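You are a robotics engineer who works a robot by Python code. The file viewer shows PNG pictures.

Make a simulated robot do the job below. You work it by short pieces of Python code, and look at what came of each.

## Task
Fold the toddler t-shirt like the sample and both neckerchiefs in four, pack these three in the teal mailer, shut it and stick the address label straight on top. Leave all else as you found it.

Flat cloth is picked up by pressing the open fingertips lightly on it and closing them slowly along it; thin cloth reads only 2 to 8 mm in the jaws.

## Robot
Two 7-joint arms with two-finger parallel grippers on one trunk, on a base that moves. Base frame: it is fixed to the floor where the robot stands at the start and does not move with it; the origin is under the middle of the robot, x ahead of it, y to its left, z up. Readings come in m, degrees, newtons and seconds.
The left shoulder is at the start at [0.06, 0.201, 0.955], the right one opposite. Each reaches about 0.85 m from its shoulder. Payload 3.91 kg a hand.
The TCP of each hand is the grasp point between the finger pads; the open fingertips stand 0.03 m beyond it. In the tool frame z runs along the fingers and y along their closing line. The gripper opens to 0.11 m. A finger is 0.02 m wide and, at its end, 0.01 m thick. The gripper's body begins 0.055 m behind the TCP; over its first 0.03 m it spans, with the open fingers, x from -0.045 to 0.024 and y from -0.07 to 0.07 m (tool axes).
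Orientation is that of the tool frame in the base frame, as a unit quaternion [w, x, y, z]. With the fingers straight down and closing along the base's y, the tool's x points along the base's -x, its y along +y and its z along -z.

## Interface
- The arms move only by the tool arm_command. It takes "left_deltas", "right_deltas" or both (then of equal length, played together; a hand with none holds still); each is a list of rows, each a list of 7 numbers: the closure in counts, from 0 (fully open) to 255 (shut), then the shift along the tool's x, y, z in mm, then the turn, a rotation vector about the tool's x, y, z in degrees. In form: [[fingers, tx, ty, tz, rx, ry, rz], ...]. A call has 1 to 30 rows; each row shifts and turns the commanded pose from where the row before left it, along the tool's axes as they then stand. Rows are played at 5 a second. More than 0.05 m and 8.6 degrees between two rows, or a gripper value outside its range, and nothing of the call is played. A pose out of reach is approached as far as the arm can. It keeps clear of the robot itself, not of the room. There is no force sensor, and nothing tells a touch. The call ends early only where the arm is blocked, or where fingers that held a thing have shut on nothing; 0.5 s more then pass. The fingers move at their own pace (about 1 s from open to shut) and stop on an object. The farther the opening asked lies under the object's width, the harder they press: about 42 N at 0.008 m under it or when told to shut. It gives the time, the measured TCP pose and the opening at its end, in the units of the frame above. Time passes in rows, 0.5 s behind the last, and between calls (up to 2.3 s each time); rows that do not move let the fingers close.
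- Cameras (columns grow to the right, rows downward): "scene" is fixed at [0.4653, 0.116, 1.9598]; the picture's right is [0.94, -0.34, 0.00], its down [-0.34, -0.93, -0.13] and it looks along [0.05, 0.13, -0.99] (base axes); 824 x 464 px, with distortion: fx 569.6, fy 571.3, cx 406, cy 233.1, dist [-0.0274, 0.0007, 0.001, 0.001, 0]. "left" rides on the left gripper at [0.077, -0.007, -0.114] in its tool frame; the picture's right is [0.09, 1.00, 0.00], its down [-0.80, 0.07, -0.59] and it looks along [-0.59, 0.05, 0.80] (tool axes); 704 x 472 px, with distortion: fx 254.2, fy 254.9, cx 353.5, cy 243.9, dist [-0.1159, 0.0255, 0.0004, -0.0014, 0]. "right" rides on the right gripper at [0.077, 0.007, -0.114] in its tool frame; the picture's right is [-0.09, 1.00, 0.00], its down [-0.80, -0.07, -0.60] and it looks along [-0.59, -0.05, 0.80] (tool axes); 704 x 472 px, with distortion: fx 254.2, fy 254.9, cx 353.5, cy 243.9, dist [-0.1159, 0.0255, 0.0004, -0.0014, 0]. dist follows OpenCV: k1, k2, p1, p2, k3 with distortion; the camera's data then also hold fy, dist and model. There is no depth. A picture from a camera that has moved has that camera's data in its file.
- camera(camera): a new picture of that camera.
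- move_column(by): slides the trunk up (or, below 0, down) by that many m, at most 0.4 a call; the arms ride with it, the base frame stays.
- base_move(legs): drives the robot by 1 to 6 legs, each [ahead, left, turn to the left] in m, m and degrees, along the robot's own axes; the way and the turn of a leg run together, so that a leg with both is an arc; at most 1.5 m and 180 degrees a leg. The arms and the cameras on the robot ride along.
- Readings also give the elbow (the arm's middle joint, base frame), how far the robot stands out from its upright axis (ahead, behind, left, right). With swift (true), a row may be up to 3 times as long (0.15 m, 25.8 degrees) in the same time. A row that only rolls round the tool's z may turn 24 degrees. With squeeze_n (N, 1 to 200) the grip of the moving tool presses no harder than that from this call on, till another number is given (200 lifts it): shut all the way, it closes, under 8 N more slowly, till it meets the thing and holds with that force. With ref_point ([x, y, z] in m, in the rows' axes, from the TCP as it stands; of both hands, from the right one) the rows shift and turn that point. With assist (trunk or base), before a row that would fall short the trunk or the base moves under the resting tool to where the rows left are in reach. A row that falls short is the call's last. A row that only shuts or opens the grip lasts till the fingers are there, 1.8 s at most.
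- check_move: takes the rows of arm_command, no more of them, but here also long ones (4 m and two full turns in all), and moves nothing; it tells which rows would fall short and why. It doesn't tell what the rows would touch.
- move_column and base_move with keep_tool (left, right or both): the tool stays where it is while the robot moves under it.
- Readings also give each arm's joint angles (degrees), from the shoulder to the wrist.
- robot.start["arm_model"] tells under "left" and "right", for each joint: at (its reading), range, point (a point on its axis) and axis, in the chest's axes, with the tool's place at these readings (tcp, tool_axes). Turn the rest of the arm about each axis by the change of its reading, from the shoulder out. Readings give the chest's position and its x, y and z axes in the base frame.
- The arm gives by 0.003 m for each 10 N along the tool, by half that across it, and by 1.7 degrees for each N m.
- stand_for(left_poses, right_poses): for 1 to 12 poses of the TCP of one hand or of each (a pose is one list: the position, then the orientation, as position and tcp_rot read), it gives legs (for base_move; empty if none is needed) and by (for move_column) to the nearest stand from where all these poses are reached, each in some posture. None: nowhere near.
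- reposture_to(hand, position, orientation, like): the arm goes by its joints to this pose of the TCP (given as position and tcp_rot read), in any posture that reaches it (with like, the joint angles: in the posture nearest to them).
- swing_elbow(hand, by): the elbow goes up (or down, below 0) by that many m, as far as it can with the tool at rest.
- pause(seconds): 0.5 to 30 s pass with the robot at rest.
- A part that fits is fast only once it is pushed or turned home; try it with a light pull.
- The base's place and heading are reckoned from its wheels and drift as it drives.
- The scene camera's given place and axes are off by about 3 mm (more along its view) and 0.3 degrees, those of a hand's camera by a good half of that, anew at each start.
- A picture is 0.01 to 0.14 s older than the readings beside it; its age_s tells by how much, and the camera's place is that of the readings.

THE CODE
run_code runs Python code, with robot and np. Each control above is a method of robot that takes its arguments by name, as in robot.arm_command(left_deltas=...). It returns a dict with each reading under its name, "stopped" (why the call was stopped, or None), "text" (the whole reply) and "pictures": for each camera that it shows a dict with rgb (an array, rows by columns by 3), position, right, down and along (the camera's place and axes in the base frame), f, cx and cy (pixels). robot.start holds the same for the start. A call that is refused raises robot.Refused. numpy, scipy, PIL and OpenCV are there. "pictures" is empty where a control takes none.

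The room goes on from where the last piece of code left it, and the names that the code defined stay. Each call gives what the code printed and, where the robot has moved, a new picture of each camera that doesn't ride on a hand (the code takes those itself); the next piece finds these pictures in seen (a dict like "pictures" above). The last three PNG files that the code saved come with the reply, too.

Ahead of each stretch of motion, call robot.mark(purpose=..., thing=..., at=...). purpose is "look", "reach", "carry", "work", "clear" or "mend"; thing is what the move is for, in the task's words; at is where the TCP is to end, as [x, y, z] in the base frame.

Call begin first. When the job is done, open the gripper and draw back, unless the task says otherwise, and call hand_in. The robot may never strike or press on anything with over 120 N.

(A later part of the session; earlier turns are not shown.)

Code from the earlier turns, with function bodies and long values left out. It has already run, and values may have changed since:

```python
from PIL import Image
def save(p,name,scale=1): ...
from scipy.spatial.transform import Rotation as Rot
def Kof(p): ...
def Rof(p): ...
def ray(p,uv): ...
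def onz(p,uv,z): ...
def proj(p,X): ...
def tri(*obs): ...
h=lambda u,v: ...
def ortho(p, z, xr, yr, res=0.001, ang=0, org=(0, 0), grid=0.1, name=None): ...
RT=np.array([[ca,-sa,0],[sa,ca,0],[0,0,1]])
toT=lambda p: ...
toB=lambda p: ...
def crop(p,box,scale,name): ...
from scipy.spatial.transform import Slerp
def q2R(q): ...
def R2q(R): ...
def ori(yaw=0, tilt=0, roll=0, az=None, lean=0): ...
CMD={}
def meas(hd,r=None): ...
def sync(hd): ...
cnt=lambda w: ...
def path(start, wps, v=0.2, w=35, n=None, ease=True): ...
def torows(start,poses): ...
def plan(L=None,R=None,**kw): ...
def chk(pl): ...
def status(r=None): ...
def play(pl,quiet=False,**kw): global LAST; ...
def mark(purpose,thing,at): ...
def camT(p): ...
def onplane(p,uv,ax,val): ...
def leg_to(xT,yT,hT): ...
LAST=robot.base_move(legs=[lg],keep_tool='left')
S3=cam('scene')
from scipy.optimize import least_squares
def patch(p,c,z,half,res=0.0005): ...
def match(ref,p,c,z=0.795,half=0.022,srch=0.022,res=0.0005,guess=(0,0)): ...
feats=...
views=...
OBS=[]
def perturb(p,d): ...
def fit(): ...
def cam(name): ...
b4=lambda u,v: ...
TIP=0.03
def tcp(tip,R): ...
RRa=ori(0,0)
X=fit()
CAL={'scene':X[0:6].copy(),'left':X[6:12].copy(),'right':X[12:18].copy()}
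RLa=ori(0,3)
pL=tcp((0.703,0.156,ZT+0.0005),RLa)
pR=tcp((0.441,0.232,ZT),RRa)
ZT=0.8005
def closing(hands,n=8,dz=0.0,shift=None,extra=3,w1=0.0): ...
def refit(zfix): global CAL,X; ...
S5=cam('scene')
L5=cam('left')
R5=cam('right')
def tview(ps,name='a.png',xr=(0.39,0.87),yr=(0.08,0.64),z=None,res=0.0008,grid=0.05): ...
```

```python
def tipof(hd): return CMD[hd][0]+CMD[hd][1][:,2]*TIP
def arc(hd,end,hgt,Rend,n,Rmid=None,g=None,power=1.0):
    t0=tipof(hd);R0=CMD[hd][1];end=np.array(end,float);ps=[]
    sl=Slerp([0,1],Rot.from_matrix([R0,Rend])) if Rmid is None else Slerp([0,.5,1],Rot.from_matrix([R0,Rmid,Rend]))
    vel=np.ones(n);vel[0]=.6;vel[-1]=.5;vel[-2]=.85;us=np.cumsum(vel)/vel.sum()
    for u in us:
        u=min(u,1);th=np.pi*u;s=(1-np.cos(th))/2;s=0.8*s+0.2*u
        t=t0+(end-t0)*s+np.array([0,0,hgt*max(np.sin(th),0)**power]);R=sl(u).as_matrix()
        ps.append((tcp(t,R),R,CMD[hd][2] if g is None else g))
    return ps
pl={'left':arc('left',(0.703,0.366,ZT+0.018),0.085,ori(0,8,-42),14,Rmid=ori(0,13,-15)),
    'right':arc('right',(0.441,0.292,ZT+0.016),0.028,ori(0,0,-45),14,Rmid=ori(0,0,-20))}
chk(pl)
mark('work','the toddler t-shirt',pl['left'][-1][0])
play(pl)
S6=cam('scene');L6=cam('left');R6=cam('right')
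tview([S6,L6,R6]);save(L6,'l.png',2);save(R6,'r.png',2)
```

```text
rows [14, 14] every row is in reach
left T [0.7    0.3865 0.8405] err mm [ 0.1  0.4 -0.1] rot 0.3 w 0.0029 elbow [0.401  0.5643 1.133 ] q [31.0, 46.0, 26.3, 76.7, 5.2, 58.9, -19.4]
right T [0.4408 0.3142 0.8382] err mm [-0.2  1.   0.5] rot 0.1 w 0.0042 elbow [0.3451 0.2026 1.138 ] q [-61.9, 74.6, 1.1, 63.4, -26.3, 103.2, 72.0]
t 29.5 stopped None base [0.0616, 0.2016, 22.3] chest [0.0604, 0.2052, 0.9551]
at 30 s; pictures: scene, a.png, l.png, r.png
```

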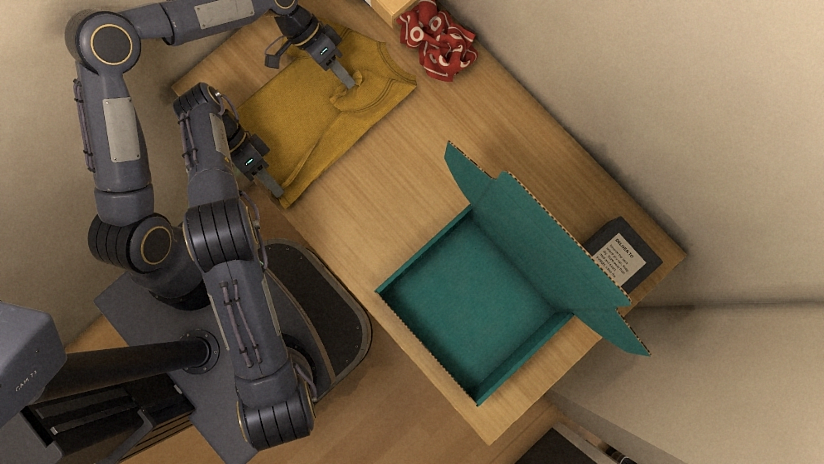

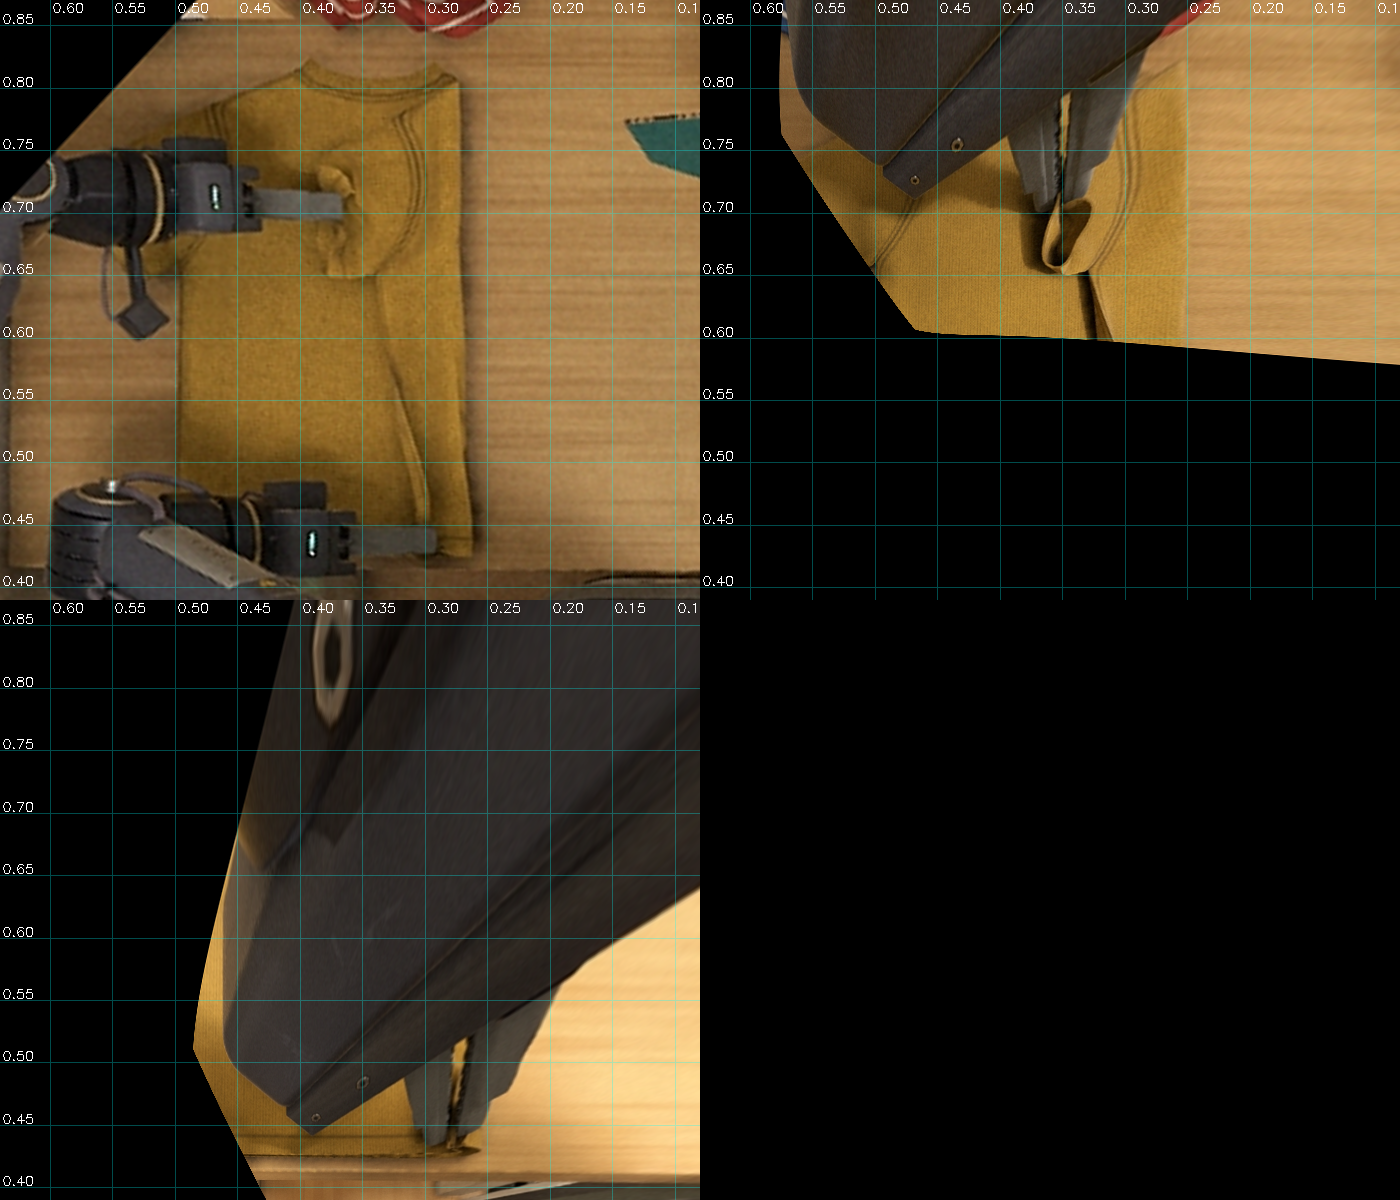

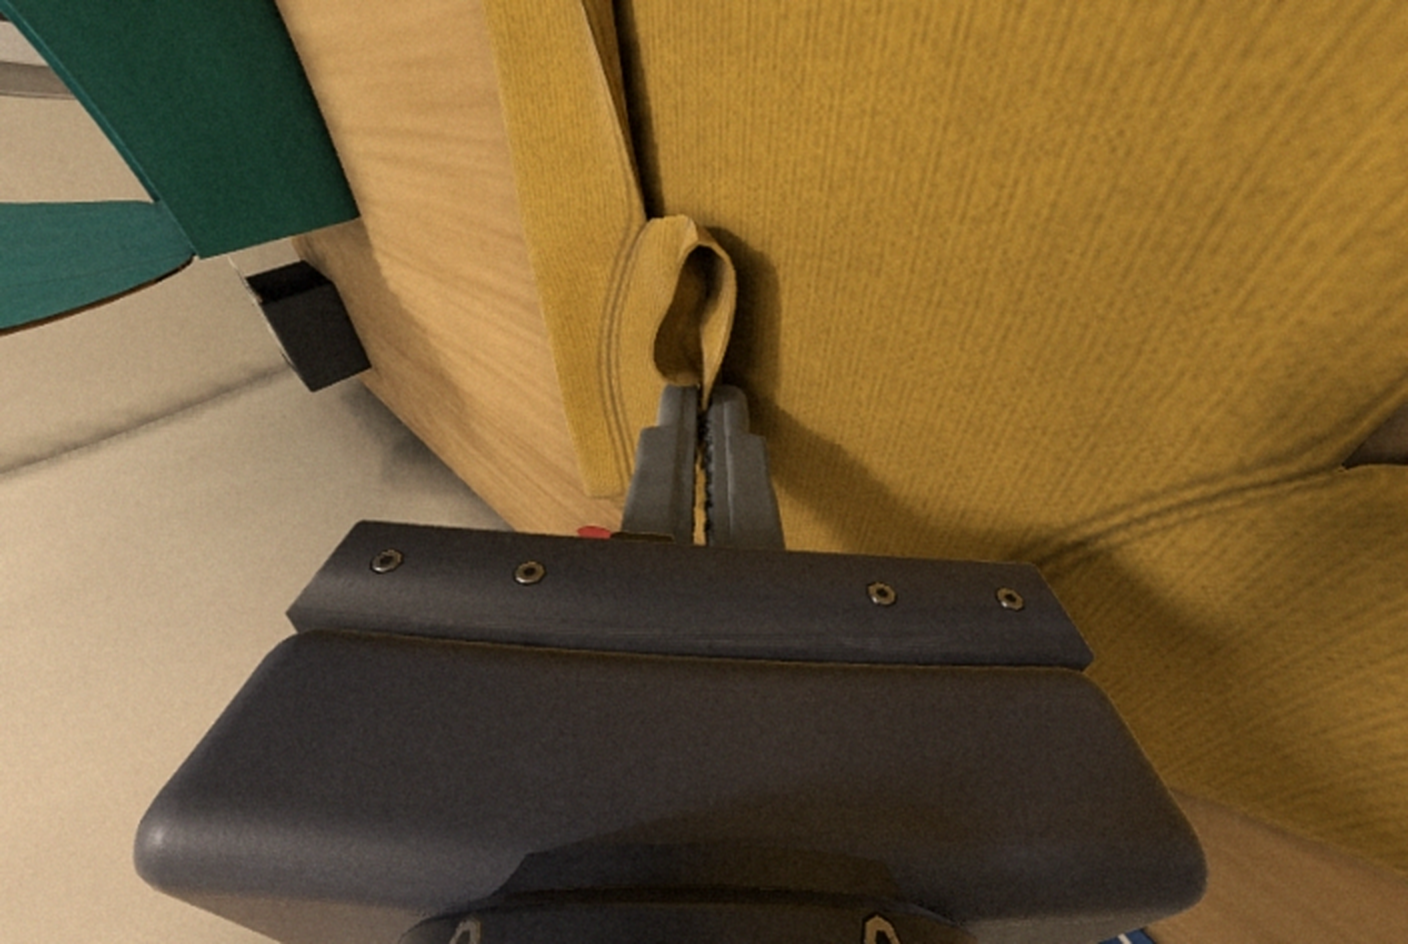

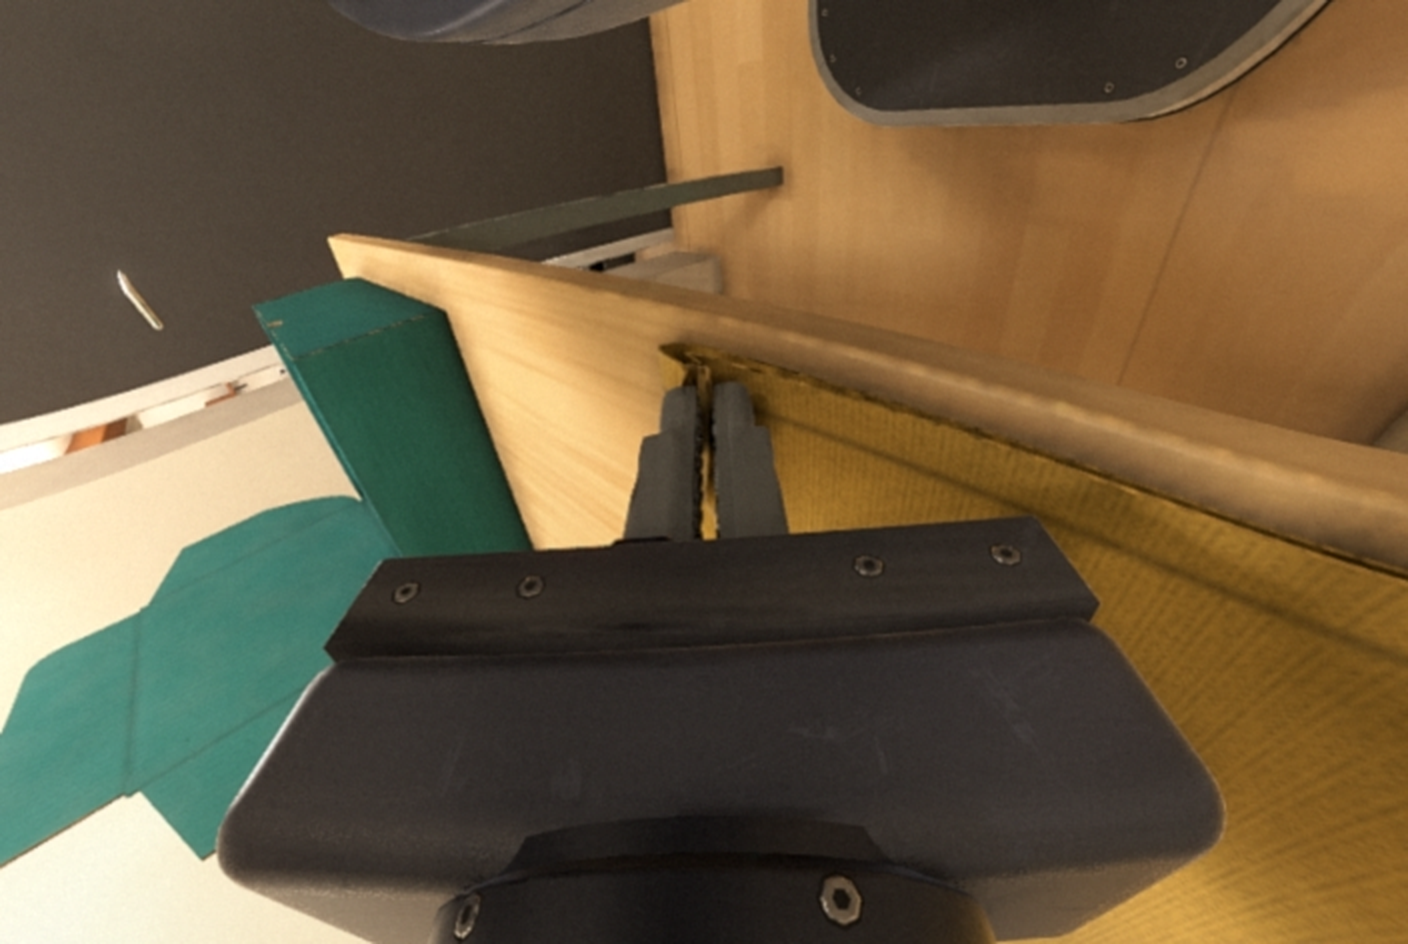

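```python
def T(tip,R,g=None): return (tcp(tip,R),R,g)
tl,tr=tipof('left'),tipof('right')
pl=plan(L=[T(tl+[0,0.002,0.003],ori(0,8,-38),0.020),T(tl+[0,0.008,0.002],ori(0,8,-30),0.022)],
        R=[T(tr+[0,0.002,0.003],ori(0,0,-40),0.020),T(tr+[0,0.008,0.002],ori(0,0,-30),0.022)],v=0.02,w=15)
mark('clear','the toddler t-shirt',pl['left'][-1][0])
play(pl)
def look(xr=(0.39,0.87),yr=(0.08,0.64),res=0.0005,box=(200,60,510,300),sc=2.3):
    global Sx,Lx,Rx
    Sx=cam('scene');Lx=cam('left');Rx=cam('right')
    ortho(Sx,ZT+0.004,xr,yr,res=res,grid=0.05,name='a.png')
    ims=[Image.fromarray(p['rgb']).crop(box) for p in(Lx,Rx)]
    ims=[np.array(i.resize((int(i.width*sc),int(i.height*sc)),Image.BICUBIC)) for i in ims]
    Image.fromarray(np.hstack(ims)).save('b.png')
look()
```

```text
left T [0.7    0.3894 0.8461] err mm [ 0.6  0.4 -0.1] rot 0.4 w 0.0198 elbow [0.3972 0.5367 1.163 ] q [23.4, 41.4, 20.0, 79.3, -2.3, 55.3, -10.9]
right T [0.4411 0.3163 0.8451] err mm [0.1 1.3 0.6] rot 0.2 w 0.0202 elbow [0.3491 0.1621 1.179 ] q [-59.1, 65.2, 3.5, 73.3, -24.3, 88.8, 73.1]
t 31.8 stopped None base [0.0616, 0.2016, 22.3] chest [0.0605, 0.205, 0.9551]
at 32 s; pictures: scene, a.png, b.png
```

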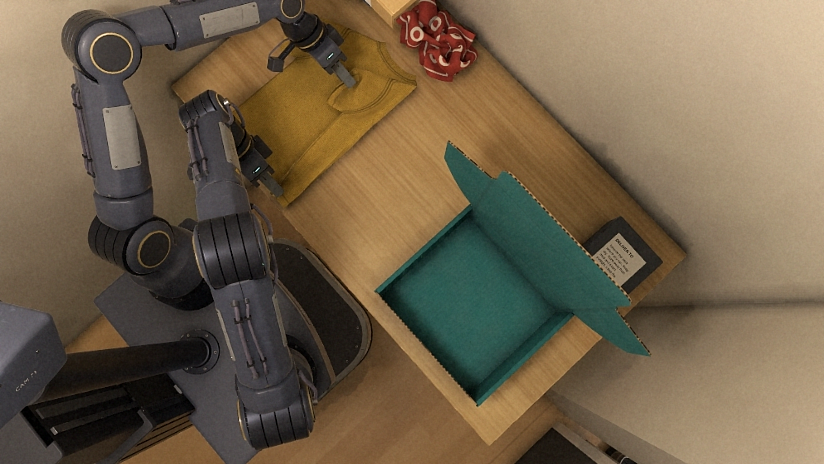

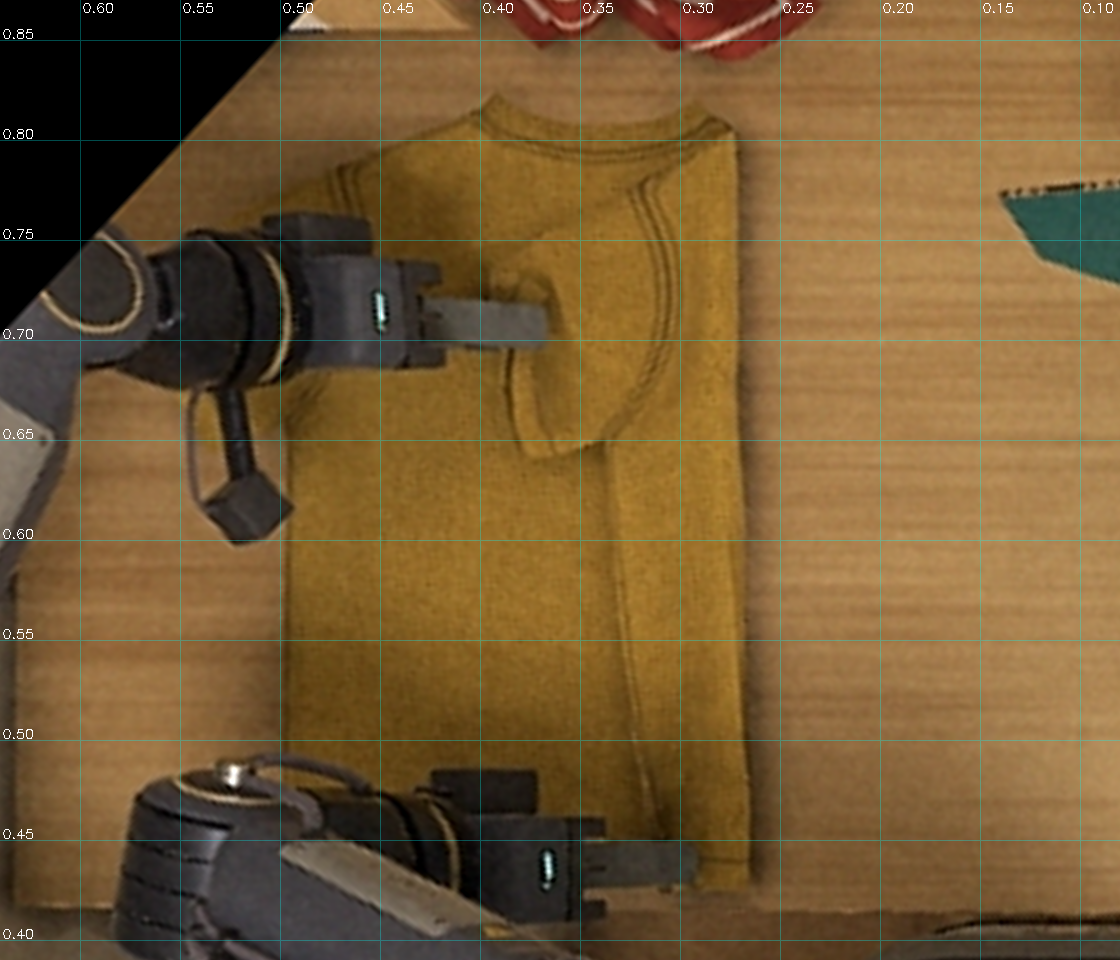

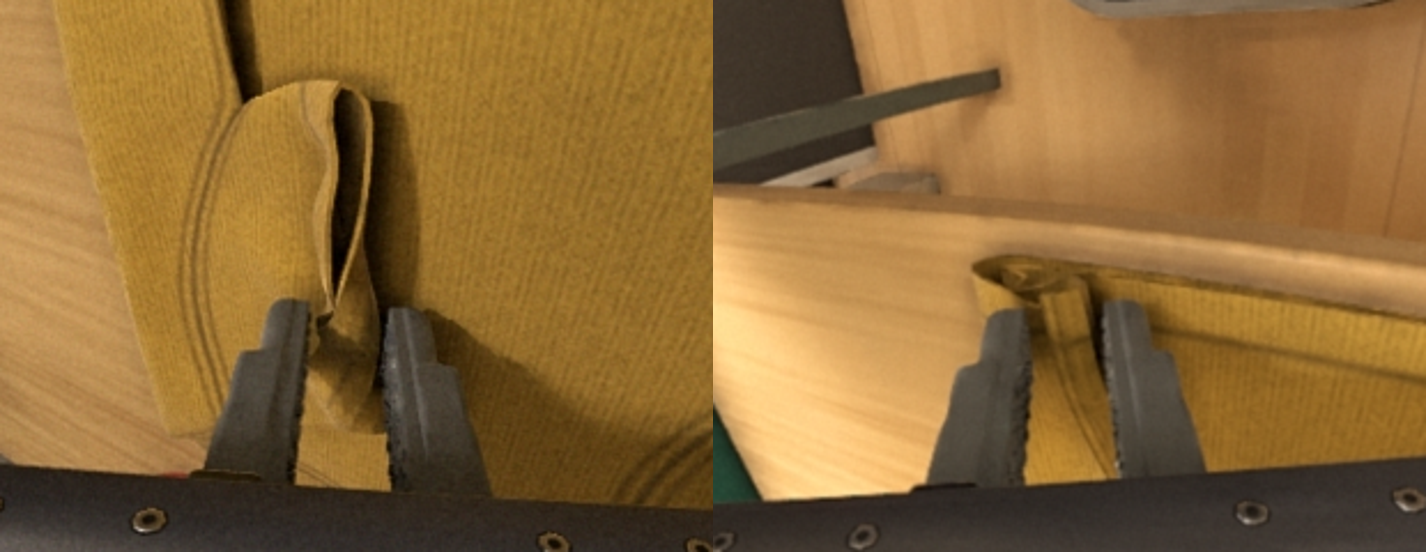

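```python
AM=robot.start['arm_model']
def fk(hd,q):
    m=AM[hd];Rc=np.eye(3);t=np.zeros(3);pts=[];axs=[]
    for i in range(7):
        p=Rc@np.array(m['point'][i])+t;a=Rc@np.array(m['axis'][i]);a/=np.linalg.norm(a);pts.append(p);axs.append(a)
        Q=Rot.from_rotvec(a*np.radians(q[i]-m['at'][i])).as_matrix();Rc=Q@Rc;t=Q@(t-p)+p
    return Rc@np.array(m['tcp'])+t,Rc@np.array(m['tool_axes']).T,np.array(pts),np.array(axs)
def chest(r=None):
    r=r or LAST
    return toT(r['chest position']),RT.T@np.array(r['chest axes']).T
def fkT(hd,q,ch=None):
    c,C=ch or chest();p,R,pts,axs=fk(hd,q);return c+C@p,C@R,pts@C.T+c,axs@C.T
def ikstep(hd,q,P,Q,W=None,ch=None,it=6):
    q=np.array(q,float);W=np.ones(7) if W is None else np.array(W,float)
    for k in range(it):
        p,R,pts,axs=fkT(hd,q,ch);e=np.r_[P-p,Rot.from_matrix(Q@R.T).as_rotvec()]
        J=np.vstack([np.cross(axs,p-pts).T,axs.T]);Ji=np.diag(1/W)@J.T@np.linalg.inv(J@np.diag(1/W)@J.T+1e-5*np.eye(6))
        q+=np.degrees(Ji@e)*(0.5 if k<2 else 1)
    return q,np.linalg.norm(e[:3])
def sim(hd,ps,q=None,W=None,ch=None,show=True):
    q=np.array(LAST[hd+'_joint angles'] if q is None else q,float);out=[]
    for P,Q,g in ps:
        q,e=ikstep(hd,q,P,Q,W,ch);pts=fkT(hd,q,ch)[2];out.append((q.copy(),pts[3],pts[5],e))
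    if show:
        E=np.array([o[1] for o in out]);Wr=np.array([o[2] for o in out])
        print(hd,'end q',np.round(q,0),'elbow',E[-1],'max elbow y %.3f'%E[:,1].max(),'wrist',Wr[-1],'err %.4f'%max(o[3] for o in out))
    return out
# replay the last fold
q0=[-22.2,57.8,4.0,66.1,-25.6,64.0,37.1];P0=tcp((0.703,0.156,0.8),ori(0,3))
ps=path([P0,ori(0,3),0],[T((0.703,0.26,0.895),ori(0,13,-15)),T((0.703,0.366,ZT+0.018),ori(0,8,-42))])
sim('left',ps,q0);print('true [31.0, 46.0, 26.3, 76.7, 5.2, 58.9, -19.4]  0.401 0.5643 1.133')
q0=[-42.7,40.8,7.5,109.7,-24.4,47.7,68.1];P0=tcp((0.441,0.232,0.8),ori(0,0))
ps=path([P0,ori(0,0),0],[T((0.441,0.26,0.836),ori(0,0,-20)),T((0.441,0.292,ZT+0.016),ori(0,0,-45))])
sim('right',ps,q0);print('true [-61.9, 74.6, 1.1, 63.4, -26.3, 103.2, 72.0]')
q0=[-15.3,24.1,4.3,32.6,-29.2,82.3,3.4]
ps=path([np.array([.72,.42,1.3]),ori(0,45),0],[((0.655,0.37,1.17),ori(0,28)),((0.66,0.23,0.98),ori(0,14)),T((0.705,0.157,0.831),ori(0,8))])
sim('left',ps,q0);print('true [-24.3, 53.3, 3.1, 69.9, -27.8, 61.4, 39.6]')
ps=path(CMD['left'],[T((0.703,0.42,ZT+0.014),ori(0,5,-8)),T((0.703,0.5,ZT+0.04),ori(0,5,0)),T((0.703,0.558,ZT),ori(0,3,0))])
sim('left',ps);
```

```text
left end q [ 30.  46.  26.  76.   6.  59. -19.] elbow [0.4033 0.5642 1.1322] max elbow y 0.564 wrist [0.6787 0.5232 0.9915] err 0.0000
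true [31.0, 46.0, 26.3, 76.7, 5.2, 58.9, -19.4]  0.401 0.5643 1.133
right end q [-62.  75.   2.  63. -27. 103.  72.] elbow [0.3479 0.2036 1.1372] max elbow y 0.204 wrist [0.441  0.4582 0.9827] err 0.0000
true [-61.9, 74.6, 1.1, 63.4, -26.3, 103.2, 72.0]
left end q [-24.  54.   4.  69. -29.  62.  40.] elbow [0.4424 0.3329 1.18  ] max elbow y 0.460 wrist [0.6723 0.1569 1.0637] err 0.0000
true [-24.3, 53.3, 3.1, 69.9, -27.8, 61.4, 39.6]
left end q [ 19.  42.   3.  68. -23.  63.  -8.] elbow [0.409  0.5217 1.1643] max elbow y 0.528 wrist [0.6907 0.5579 1.0352] err 0.0000
at 32 s; pictures: none, as the robot has not moved
```

```python
def boxd(P,lo,hi):
    d=np.maximum(np.maximum(np.array(lo)-P,P-np.array(hi)),0);return np.linalg.norm(d,axis=-1)
def handpts(P,Q,g,hd):
    s=-0.007 if hd=='left' else 0.007;yw=max(0.069,g/2+0.033)
    loc=[[x,y,z] for x in(-.025,.025) for y in np.linspace(-.069,.069,5) for z in(-.055,-.08,-.11)]+[[x,y,z] for x in(-.012,.012) for y in(-yw,yw) for z in(-.048,-.07)]
    loc+=[[-.046,y,z] for y in(-.022,.022) for z in(-.06,-.09)]+[[.077+dx,s+dy,-.118+dz] for dx in(-.017,.022) for dy in(-.017,.017) for dz in(-.022,.014)]
    fing=[[x,sg*(g/2+t),z] for x in(-.01,.01) for sg in(-1,1) for t,z in((0,.03),(.01,.03),(.016,0),(.02,-.03))]
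    return P+np.array(loc)@Q.T,P+np.array(fing)@Q.T
OBST={'shelf':((0.752,0.272,1.116),(0.99,0.577,1.18)),'lid':((0.685,-0.35,0.9),(0.76,0.088,1.11)),'lidtop':((0.70,-0.27,1.1),(0.77,0.01,1.25)),'box':((0.45,-0.273,0.8),(0.705,0.009,0.903))}
def clear(pl,ch=None,skip=()):
    allp={}
    for hd,ps in pl.items():
        out=sim(hd,ps,ch=ch);m={};allp[hd]=[]
        for i,((P,Q,g),(q,E,W,e)) in enumerate(zip(ps,out)):
            hp,fp=handpts(P,Q,g,hd);arm=[(E+(W-E)*u,r) for u,r in((0,.062),(.25,.048),(.5,.046),(.75,.046),(1,.052))]+[(P-Q[:,2]*.14,.042)]
            pts=np.vstack([hp,fp]+[a for a,r in arm]);rad=np.r_[np.zeros(len(hp)+len(fp)),[r for a,r in arm]]
            allp[hd].append((pts,rad))
            c={'wallL':(0.64-pts[:,1]-rad).min(),'wallB':(0.985-pts[:,0]-rad).min(),'bodyZ':hp[:,2].min()-ZT,'tipZ':fp[:,2].min()-ZT}
            for k,(lo,hi) in OBST.items():
                if k not in skip: c[k]=(boxd(pts,lo,hi)-rad).min()
            for k,v in c.items():
                if k not in m or v<m[k][0]: m[k]=(v,i)
        print('   ',{k:(round(float(v*1000)),i) for k,(v,i) in m.items() if v<0.05})
    if len(allp)==2:
        d=[(np.linalg.norm(a[0][:,None]-b[0][None],axis=-1)-a[1][:,None]-b[1][None]).min() for a,b in zip(allp['left'],allp['right'])]
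        print('    arms apart',round(min(d)*1000),int(np.argmin(d)))
def join(*pls):
    return {hd:sum([p[hd] for p in pls],[]) for hd in pls[0]}
def after(pl,fn,*a,**k):
    old={hd:list(CMD[hd]) for hd in CMD}
    for hd in pl: CMD[hd]=list(pl[hd][-1])
    try: return fn(*a,**k)
    finally: CMD.update(old)
p1=plan(L=[T((0.703,0.388,ZT+0.0145),ori(0,5,-10),0.024),T((0.703,0.43,ZT+0.0135),ori(0,3,-5),0.024)],
        R=[T((0.441,0.312,ZT+0.0135),ori(0,0,-10),0.024),T((0.441,0.35,ZT+0.012),ori(0,0,-5),0.024)],v=0.05,w=25)
p2=after(p1,plan,L=[T((0.703,0.49,ZT+0.04),ori(0,5,0),0.04),T((0.703,0.553,ZT+0.03),ori(0,3,0),0.042)],
        R=[T((0.441,0.42,ZT+0.04),ori(0,0,0),0.036),T((0.441,0.485,ZT+0.03),ori(0,0,0),0.036)],v=0.15)
pl=join(p1,p2);clear(pl);chk(pl)
```

```text
left end q [ 17.  40.   3.  67. -23.  66.  -7.] elbow [0.4012 0.5165 1.1756] max elbow y 0.530 wrist [0.6907 0.5529 1.0652] err 0.0000
    {'wallL': (18, 14), 'tipZ': (8, 0), 'shelf': (26, 12)}
right end q [-60.  73.  11.  51. -19.  76.  73.] elbow [0.3526 0.196  1.1429] max elbow y 0.196 wrist [0.441  0.485  1.0655] err 0.0000
    {'tipZ': (8, 0)}
    arms apart -2 14
rows [15, 15] every row is in reach
at 32 s; pictures: scene
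```

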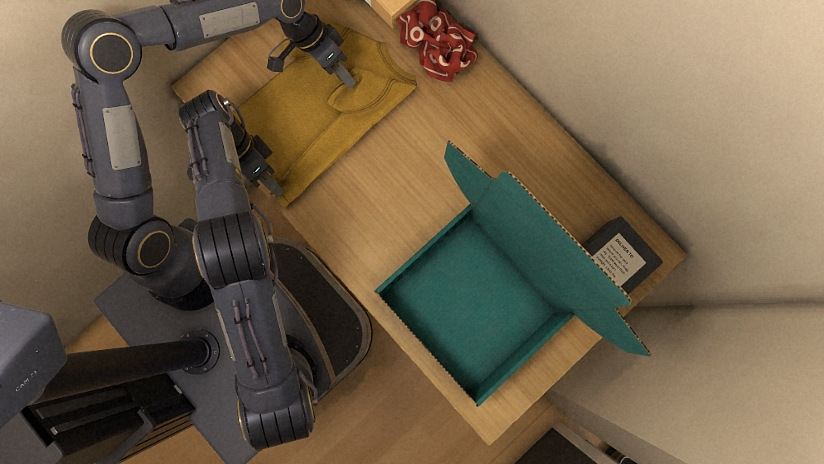

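```python
def clear(pl,ch=None,skip=(),q0=None):
    allp={}
    n=len(next(iter(pl.values())))
    for hd in('left','right'):
        ps=pl[hd] if hd in pl else [tuple(CMD[hd])]
        out=sim(hd,ps,ch=ch,show=hd in pl,q=None if q0 is None else q0[hd]);m={};allp[hd]=[]
        for i,((P,Q,g),(q,E,W,e)) in enumerate(zip(ps,out)):
            Sh=fkT(hd,q,ch)[2][1]
            hp,fp=handpts(P,Q,g,hd);arm=[(E+(W-E)*u,r) for u,r in((0,.062),(.25,.048),(.5,.046),(.75,.046),(1,.052))]+[(P-Q[:,2]*.14,.042)]+[(Sh+(E-Sh)*u,.056) for u in(0,.25,.5,.75)]
            pts=np.vstack([hp,fp]+[a for a,r in arm]);rad=np.r_[np.zeros(len(hp)+len(fp)),[r for a,r in arm]]
            allp[hd].append((pts,rad))
            c={'wallL':(0.64-pts[:,1]-rad).min(),'wallB':(0.985-pts[:,0]-rad).min(),'bodyZ':hp[:,2].min()-ZT,'tipZ':fp[:,2].min()-ZT}
            for k,(lo,hi) in OBST.items():
                if k not in skip: c[k]=(boxd(pts,lo,hi)-rad).min()
            for k,v in c.items():
                if k not in m or v<m[k][0]: m[k]=(v,i)
        if hd in pl: print('   ',{k:(round(float(v*1000)),i) for k,(v,i) in m.items() if v<0.05})
        else: allp[hd]=allp[hd]*n
    d=[(np.linalg.norm(a[0][:,None]-b[0][None],axis=-1)-a[1][:,None]-b[1][None]).min() for a,b in zip(allp['left'],allp['right'])]
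    print('    arms apart',round(min(d)*1000),int(np.argmin(d)))
p2=after(p1,plan,L=[T((0.703,0.49,ZT+0.04),ori(0,12,0),0.04),T((0.703,0.553,ZT+0.028),ori(0,14,0),0.042)],
        R=[T((0.441,0.41,ZT+0.028),ori(0,0,0),0.036),T((0.441,0.483,ZT+0.018),ori(0,-2,0),0.036)],v=0.15)
pl=join(p1,p2);clear(pl);chk(pl)
mark('reach','the toddler t-shirt',pl['left'][-1][0])
play(pl);look()
tview([Lx,Rx],'c.png',xr=(0.39,0.80),yr=(0.22,0.64),res=0.0006)
```

```text
left end q [ 20.  34.   4.  79. -22.  49.  -7.] elbow [0.3692 0.524  1.1973] max elbow y 0.530 wrist [0.6462 0.5529 1.0565] err 0.0000
    {'wallL': (18, 14), 'tipZ': (8, 0), 'shelf': (39, 9)}
right end q [-59.  74.  11.  51. -18.  75.  72.] elbow [0.3596 0.1959 1.1366] max elbow y 0.196 wrist [0.4492 0.483  1.0534] err 0.0000
    {'tipZ': (8, 0)}
    arms apart 11 14
rows [15, 15] every row is in reach
left T [0.6961 0.5531 0.8572] err mm [ 0.3  0.1 -0.4] rot 0.3 w 0.0429 elbow [0.3676 0.525  1.198 ] q [20.6, 33.6, 5.4, 79.5, -23.4, 49.6, -6.5]
right T [0.4422 0.4836 0.8482] err mm [ 0.1  0.6 -0.3] rot 0.1 w 0.0362 elbow [0.3579 0.1942 1.138 ] q [-59.1, 74.2, 11.3, 51.3, -18.2, 75.0, 72.2]
t 35.3 stopped None base [0.0616, 0.2015, 22.3] chest [0.0603, 0.2052, 0.9553]
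at 35 s; pictures: scene, a.png, b.png, c.png
```

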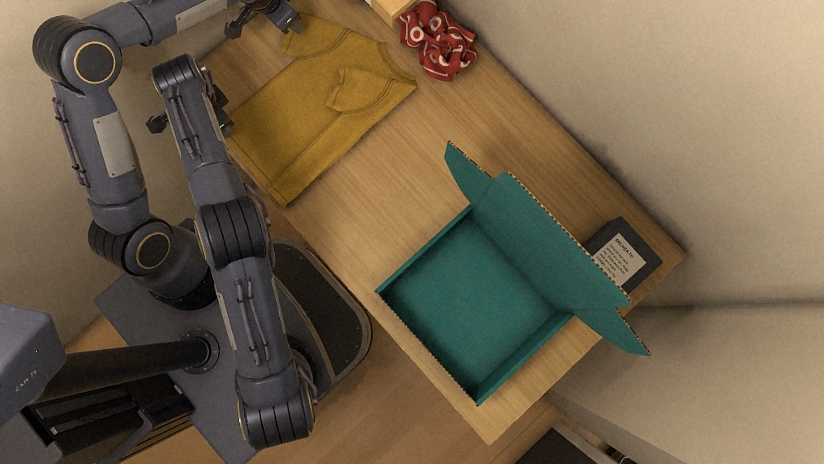

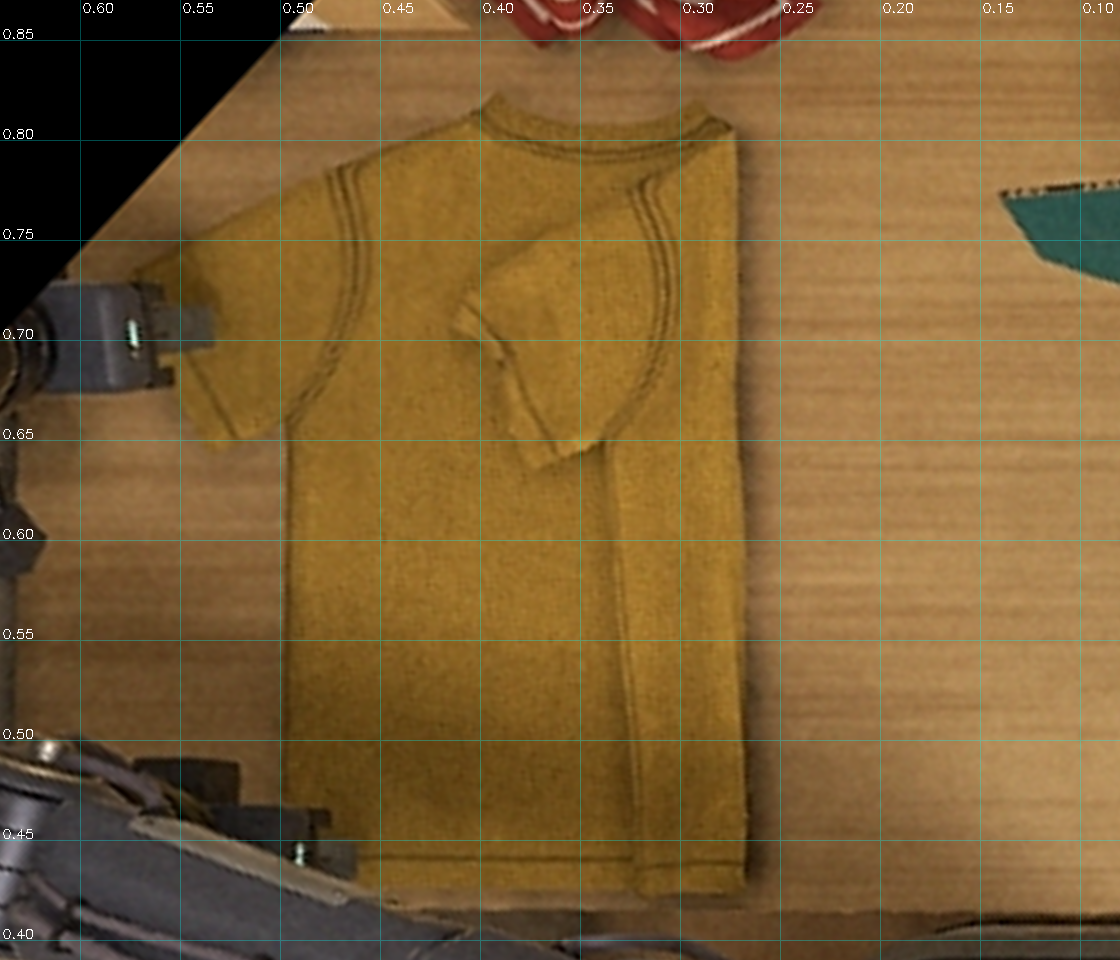

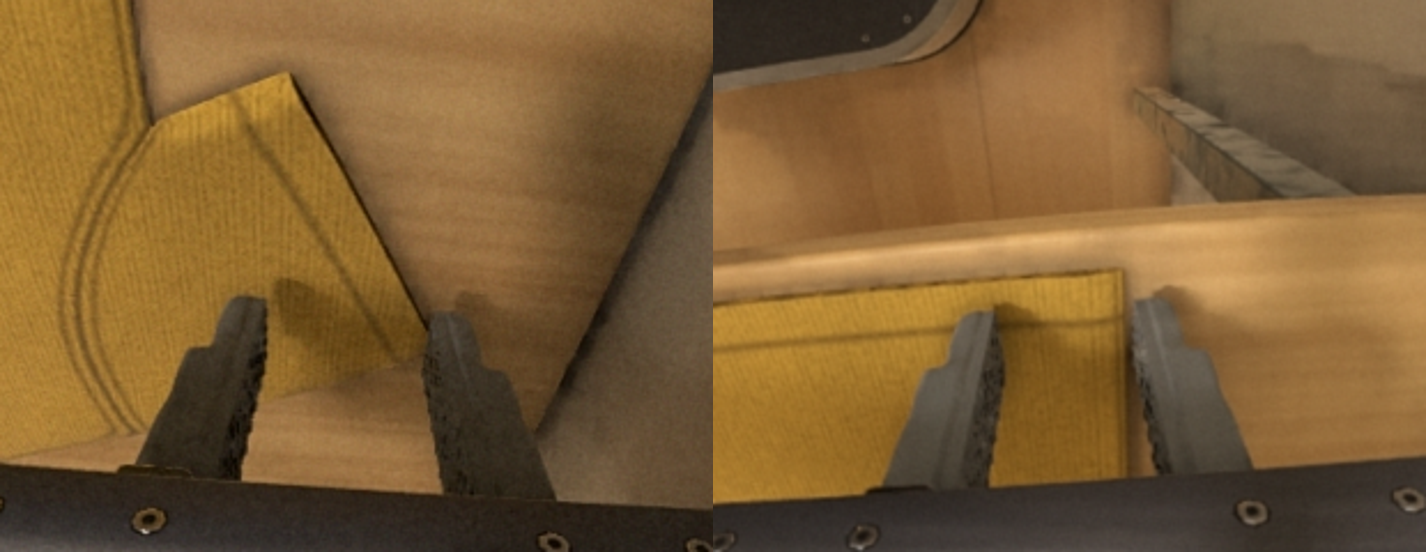

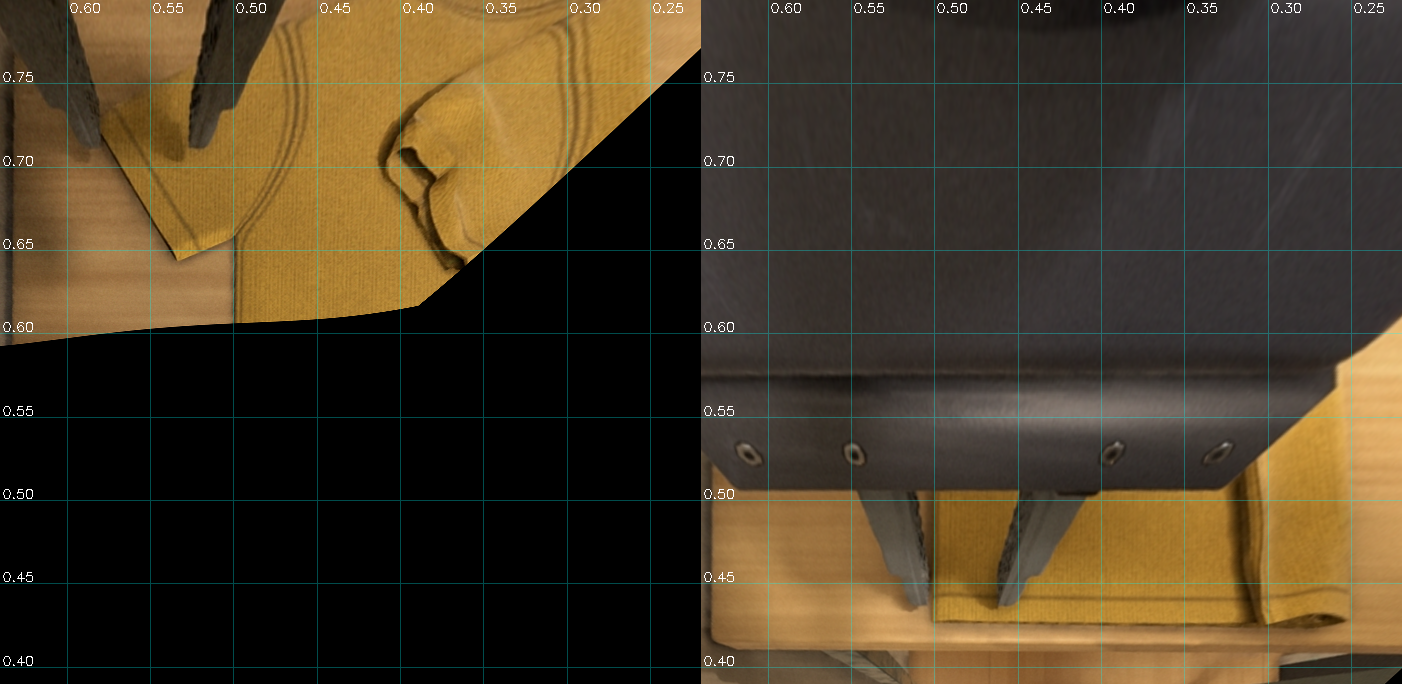

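```python
def closing(hands,n=10,shift=None,extra=3,w1=0.0):
    pl={}
    for hd in hands:
        p,R,g=CMD[hd];s=np.zeros(3) if not shift or hd not in shift else np.array(shift[hd],float)
        ps=[]
        for i in range(1,n+extra+1):
            u=min(1,i/n);us=np.clip((i-1)/n,0,1)
            ps.append((p+s*us+np.array([0,0,0.00004*i]),R,g+(w1-g)*u))
        pl[hd]=ps
    return pl
p1=plan(L=[T((0.703,0.555,0.7995),ori(0,6,0))],R=[T((0.441,0.4835,0.7988),ori(0,0,0))],v=0.04)
p2=after(p1,closing,['left','right'])
pl=join(p1,p2);clear(pl)
mark('work','the toddler t-shirt',pl['left'][-1][0])
play(pl);look()
```

```text
left end q [ 20.  41.   4.  72. -24.  58.  -6.] elbow [0.3999 0.5251 1.1711] max elbow y 0.527 wrist [0.6784 0.5549 1.0337] err 0.0000
    {'wallL': (16, 4), 'tipZ': (-2, 4)}
right end q [-60.  75.  10.  54. -20.  71.  73.] elbow [0.3566 0.2002 1.1343] max elbow y 0.200 wrist [0.441  0.4835 1.0343] err 0.0000
    {'tipZ': (-2, 4)}
    arms apart 14 0
left T [0.7008 0.5539 0.8325] err mm [ 1.  -1.1  2.6] rot 0.4 w 0.0035 elbow [0.3983 0.5233 1.173 ] q [19.4, 40.3, 4.2, 71.6, -23.3, 58.3, -6.7]
right T [0.4412 0.4848 0.8321] err mm [0.2 1.3 2.8] rot 0.4 w 0.0029 elbow [0.3539 0.2001 1.134 ] q [-60.2, 75.1, 9.9, 52.8, -19.3, 72.0, 73.7]
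t 41.6 stopped None base [0.0616, 0.2015, 22.3] chest [0.0599, 0.2044, 0.9553]
at 42 s; pictures: scene, a.png, b.png
```

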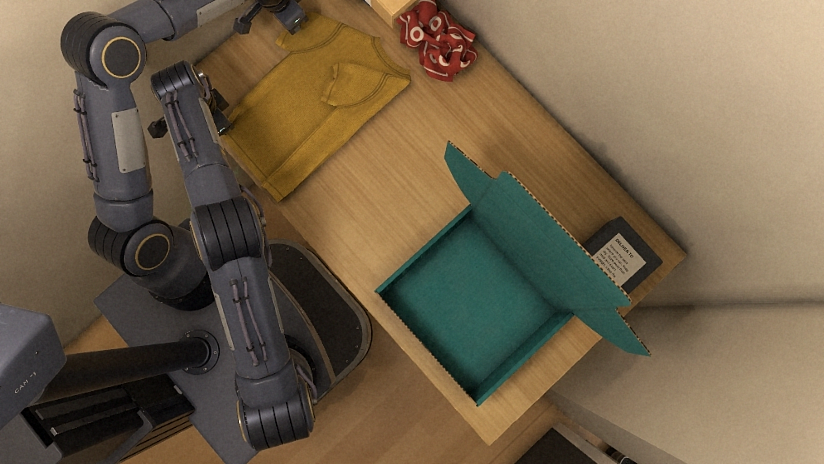

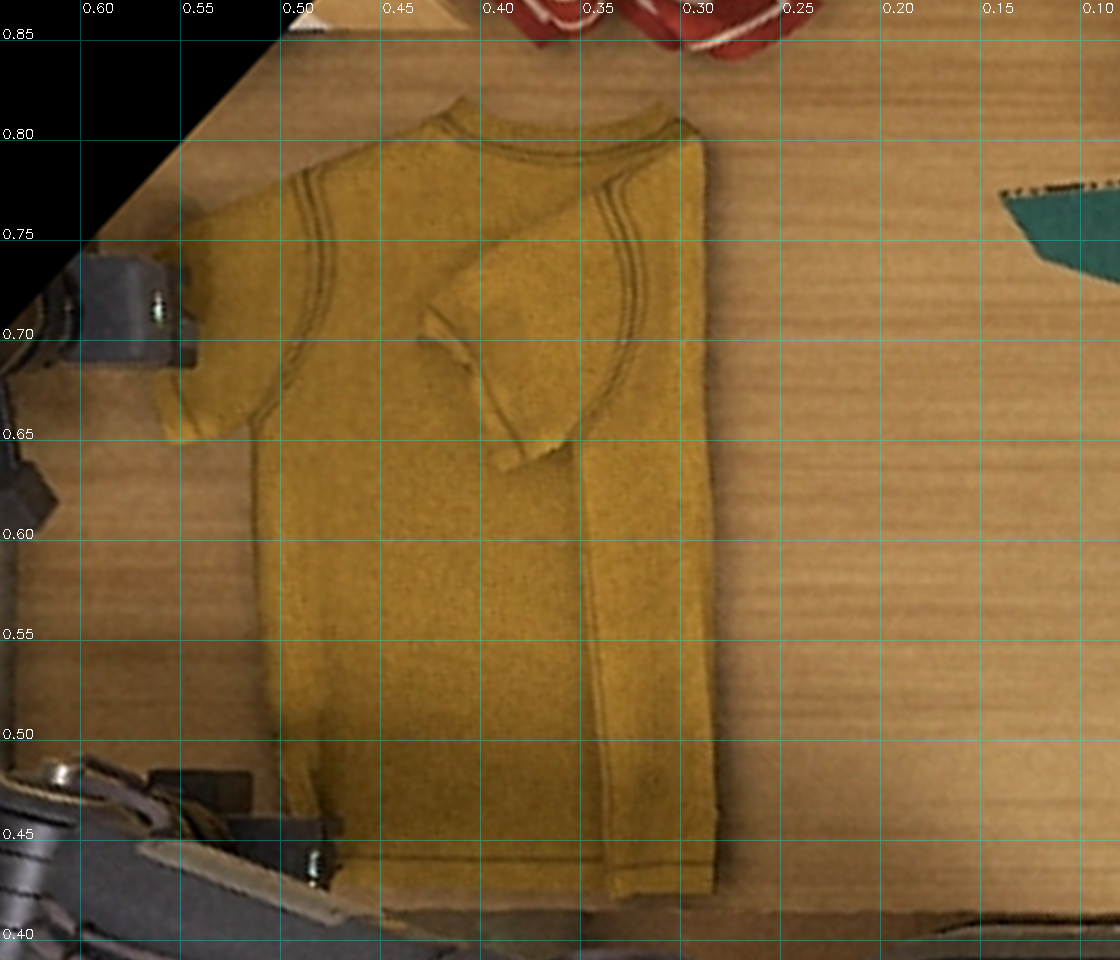

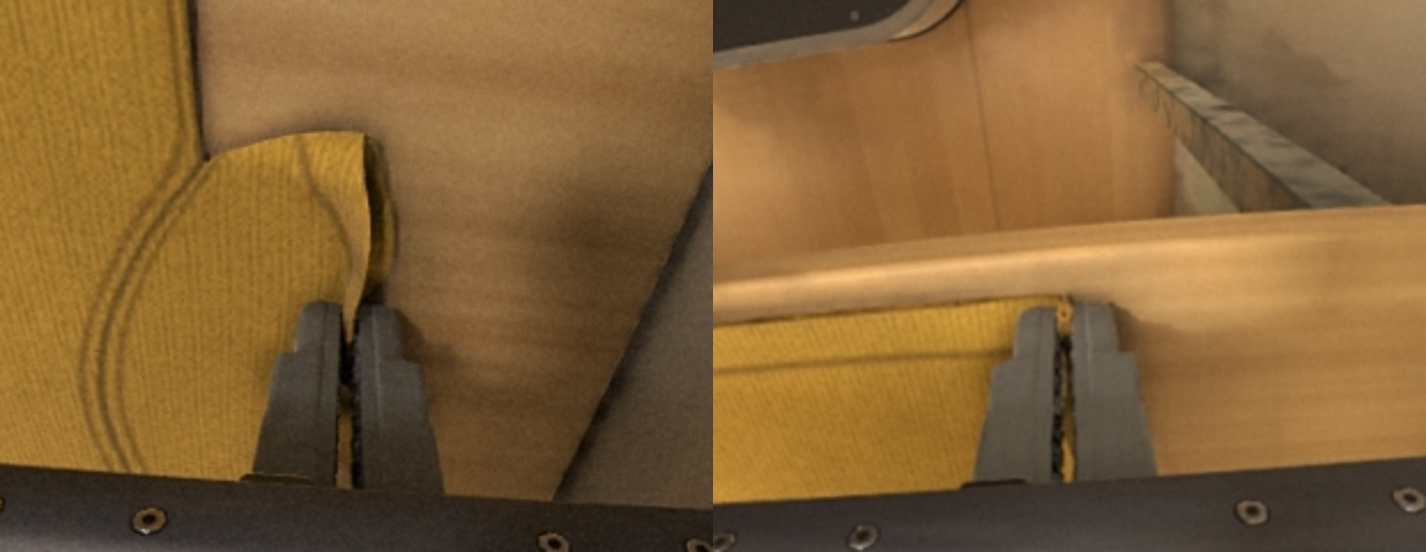

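```python
pl={'left':arc('left',(0.703,0.362,ZT+0.025),0.08,ori(0,8,40),14,Rmid=ori(0,17,15)),
    'right':arc('right',(0.441,0.424,ZT+0.016),0.026,ori(0,0,45),14,Rmid=ori(0,0,22))}
clear(pl);chk(pl)
```

```text
left end q [-24.  55. -10.  76. -53.  75.  47.] elbow [0.4447 0.3262 1.1758] max elbow y 0.519 wrist [0.678  0.2109 1.0037] err 0.0000
    {'wallL': (20, 0), 'bodyZ': (39, 13), 'tipZ': (10, 0), 'shelf': (46, 2)}
right end q [-30.  54.  25. 107. -19.   4.  60.] elbow [0.4294 0.0232 1.188 ] max elbow y 0.192 wrist [0.441  0.2578 0.9827] err 0.0000
    {'bodyZ': (22, 13), 'tipZ': (2, 0)}
    arms apart 22 0
rows [14, 14] every row is in reach
at 42 s; pictures: scene
```

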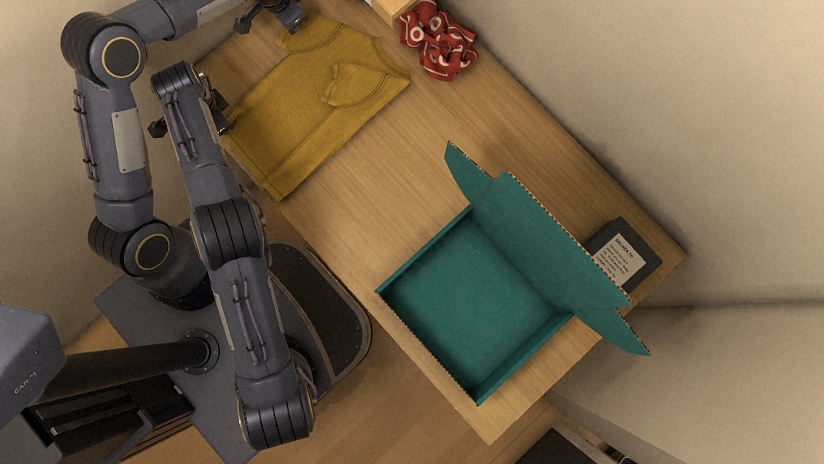

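```python
pl={'left':arc('left',(0.703,0.362,ZT+0.025),0.08,ori(0,8,40),14,Rmid=ori(0,17,15)),
    'right':arc('right',(0.441,0.424,ZT+0.016),0.026,ori(0,0,38),14,Rmid=ori(0,0,20))}
mark('work','the toddler t-shirt',pl['left'][-1][0])
play(pl);look()
tview([Lx,Rx],'c.png',xr=(0.39,0.83),yr=(0.22,0.60),res=0.0006,z=ZT+0.008)
```

```text
left T [0.7004 0.3433 0.848 ] err mm [ 0.6  0.6 -0.3] rot 0.5 w 0.0032 elbow [0.4418 0.323  1.179 ] q [-25.0, 54.8, -11.0, 76.6, -52.9, 74.0, 46.9]
right T [0.4408 0.406  0.8404] err mm [-0.2  0.4  0.3] rot 0.4 w 0.0029 elbow [0.4062 0.0427 1.204 ] q [-36.6, 52.5, 20.3, 103.4, -19.4, 13.1, 65.8]
t 45.5 stopped None base [0.0616, 0.2015, 22.3] chest [0.061, 0.2041, 0.9554]
at 46 s; pictures: scene, a.png, b.png, c.png
```

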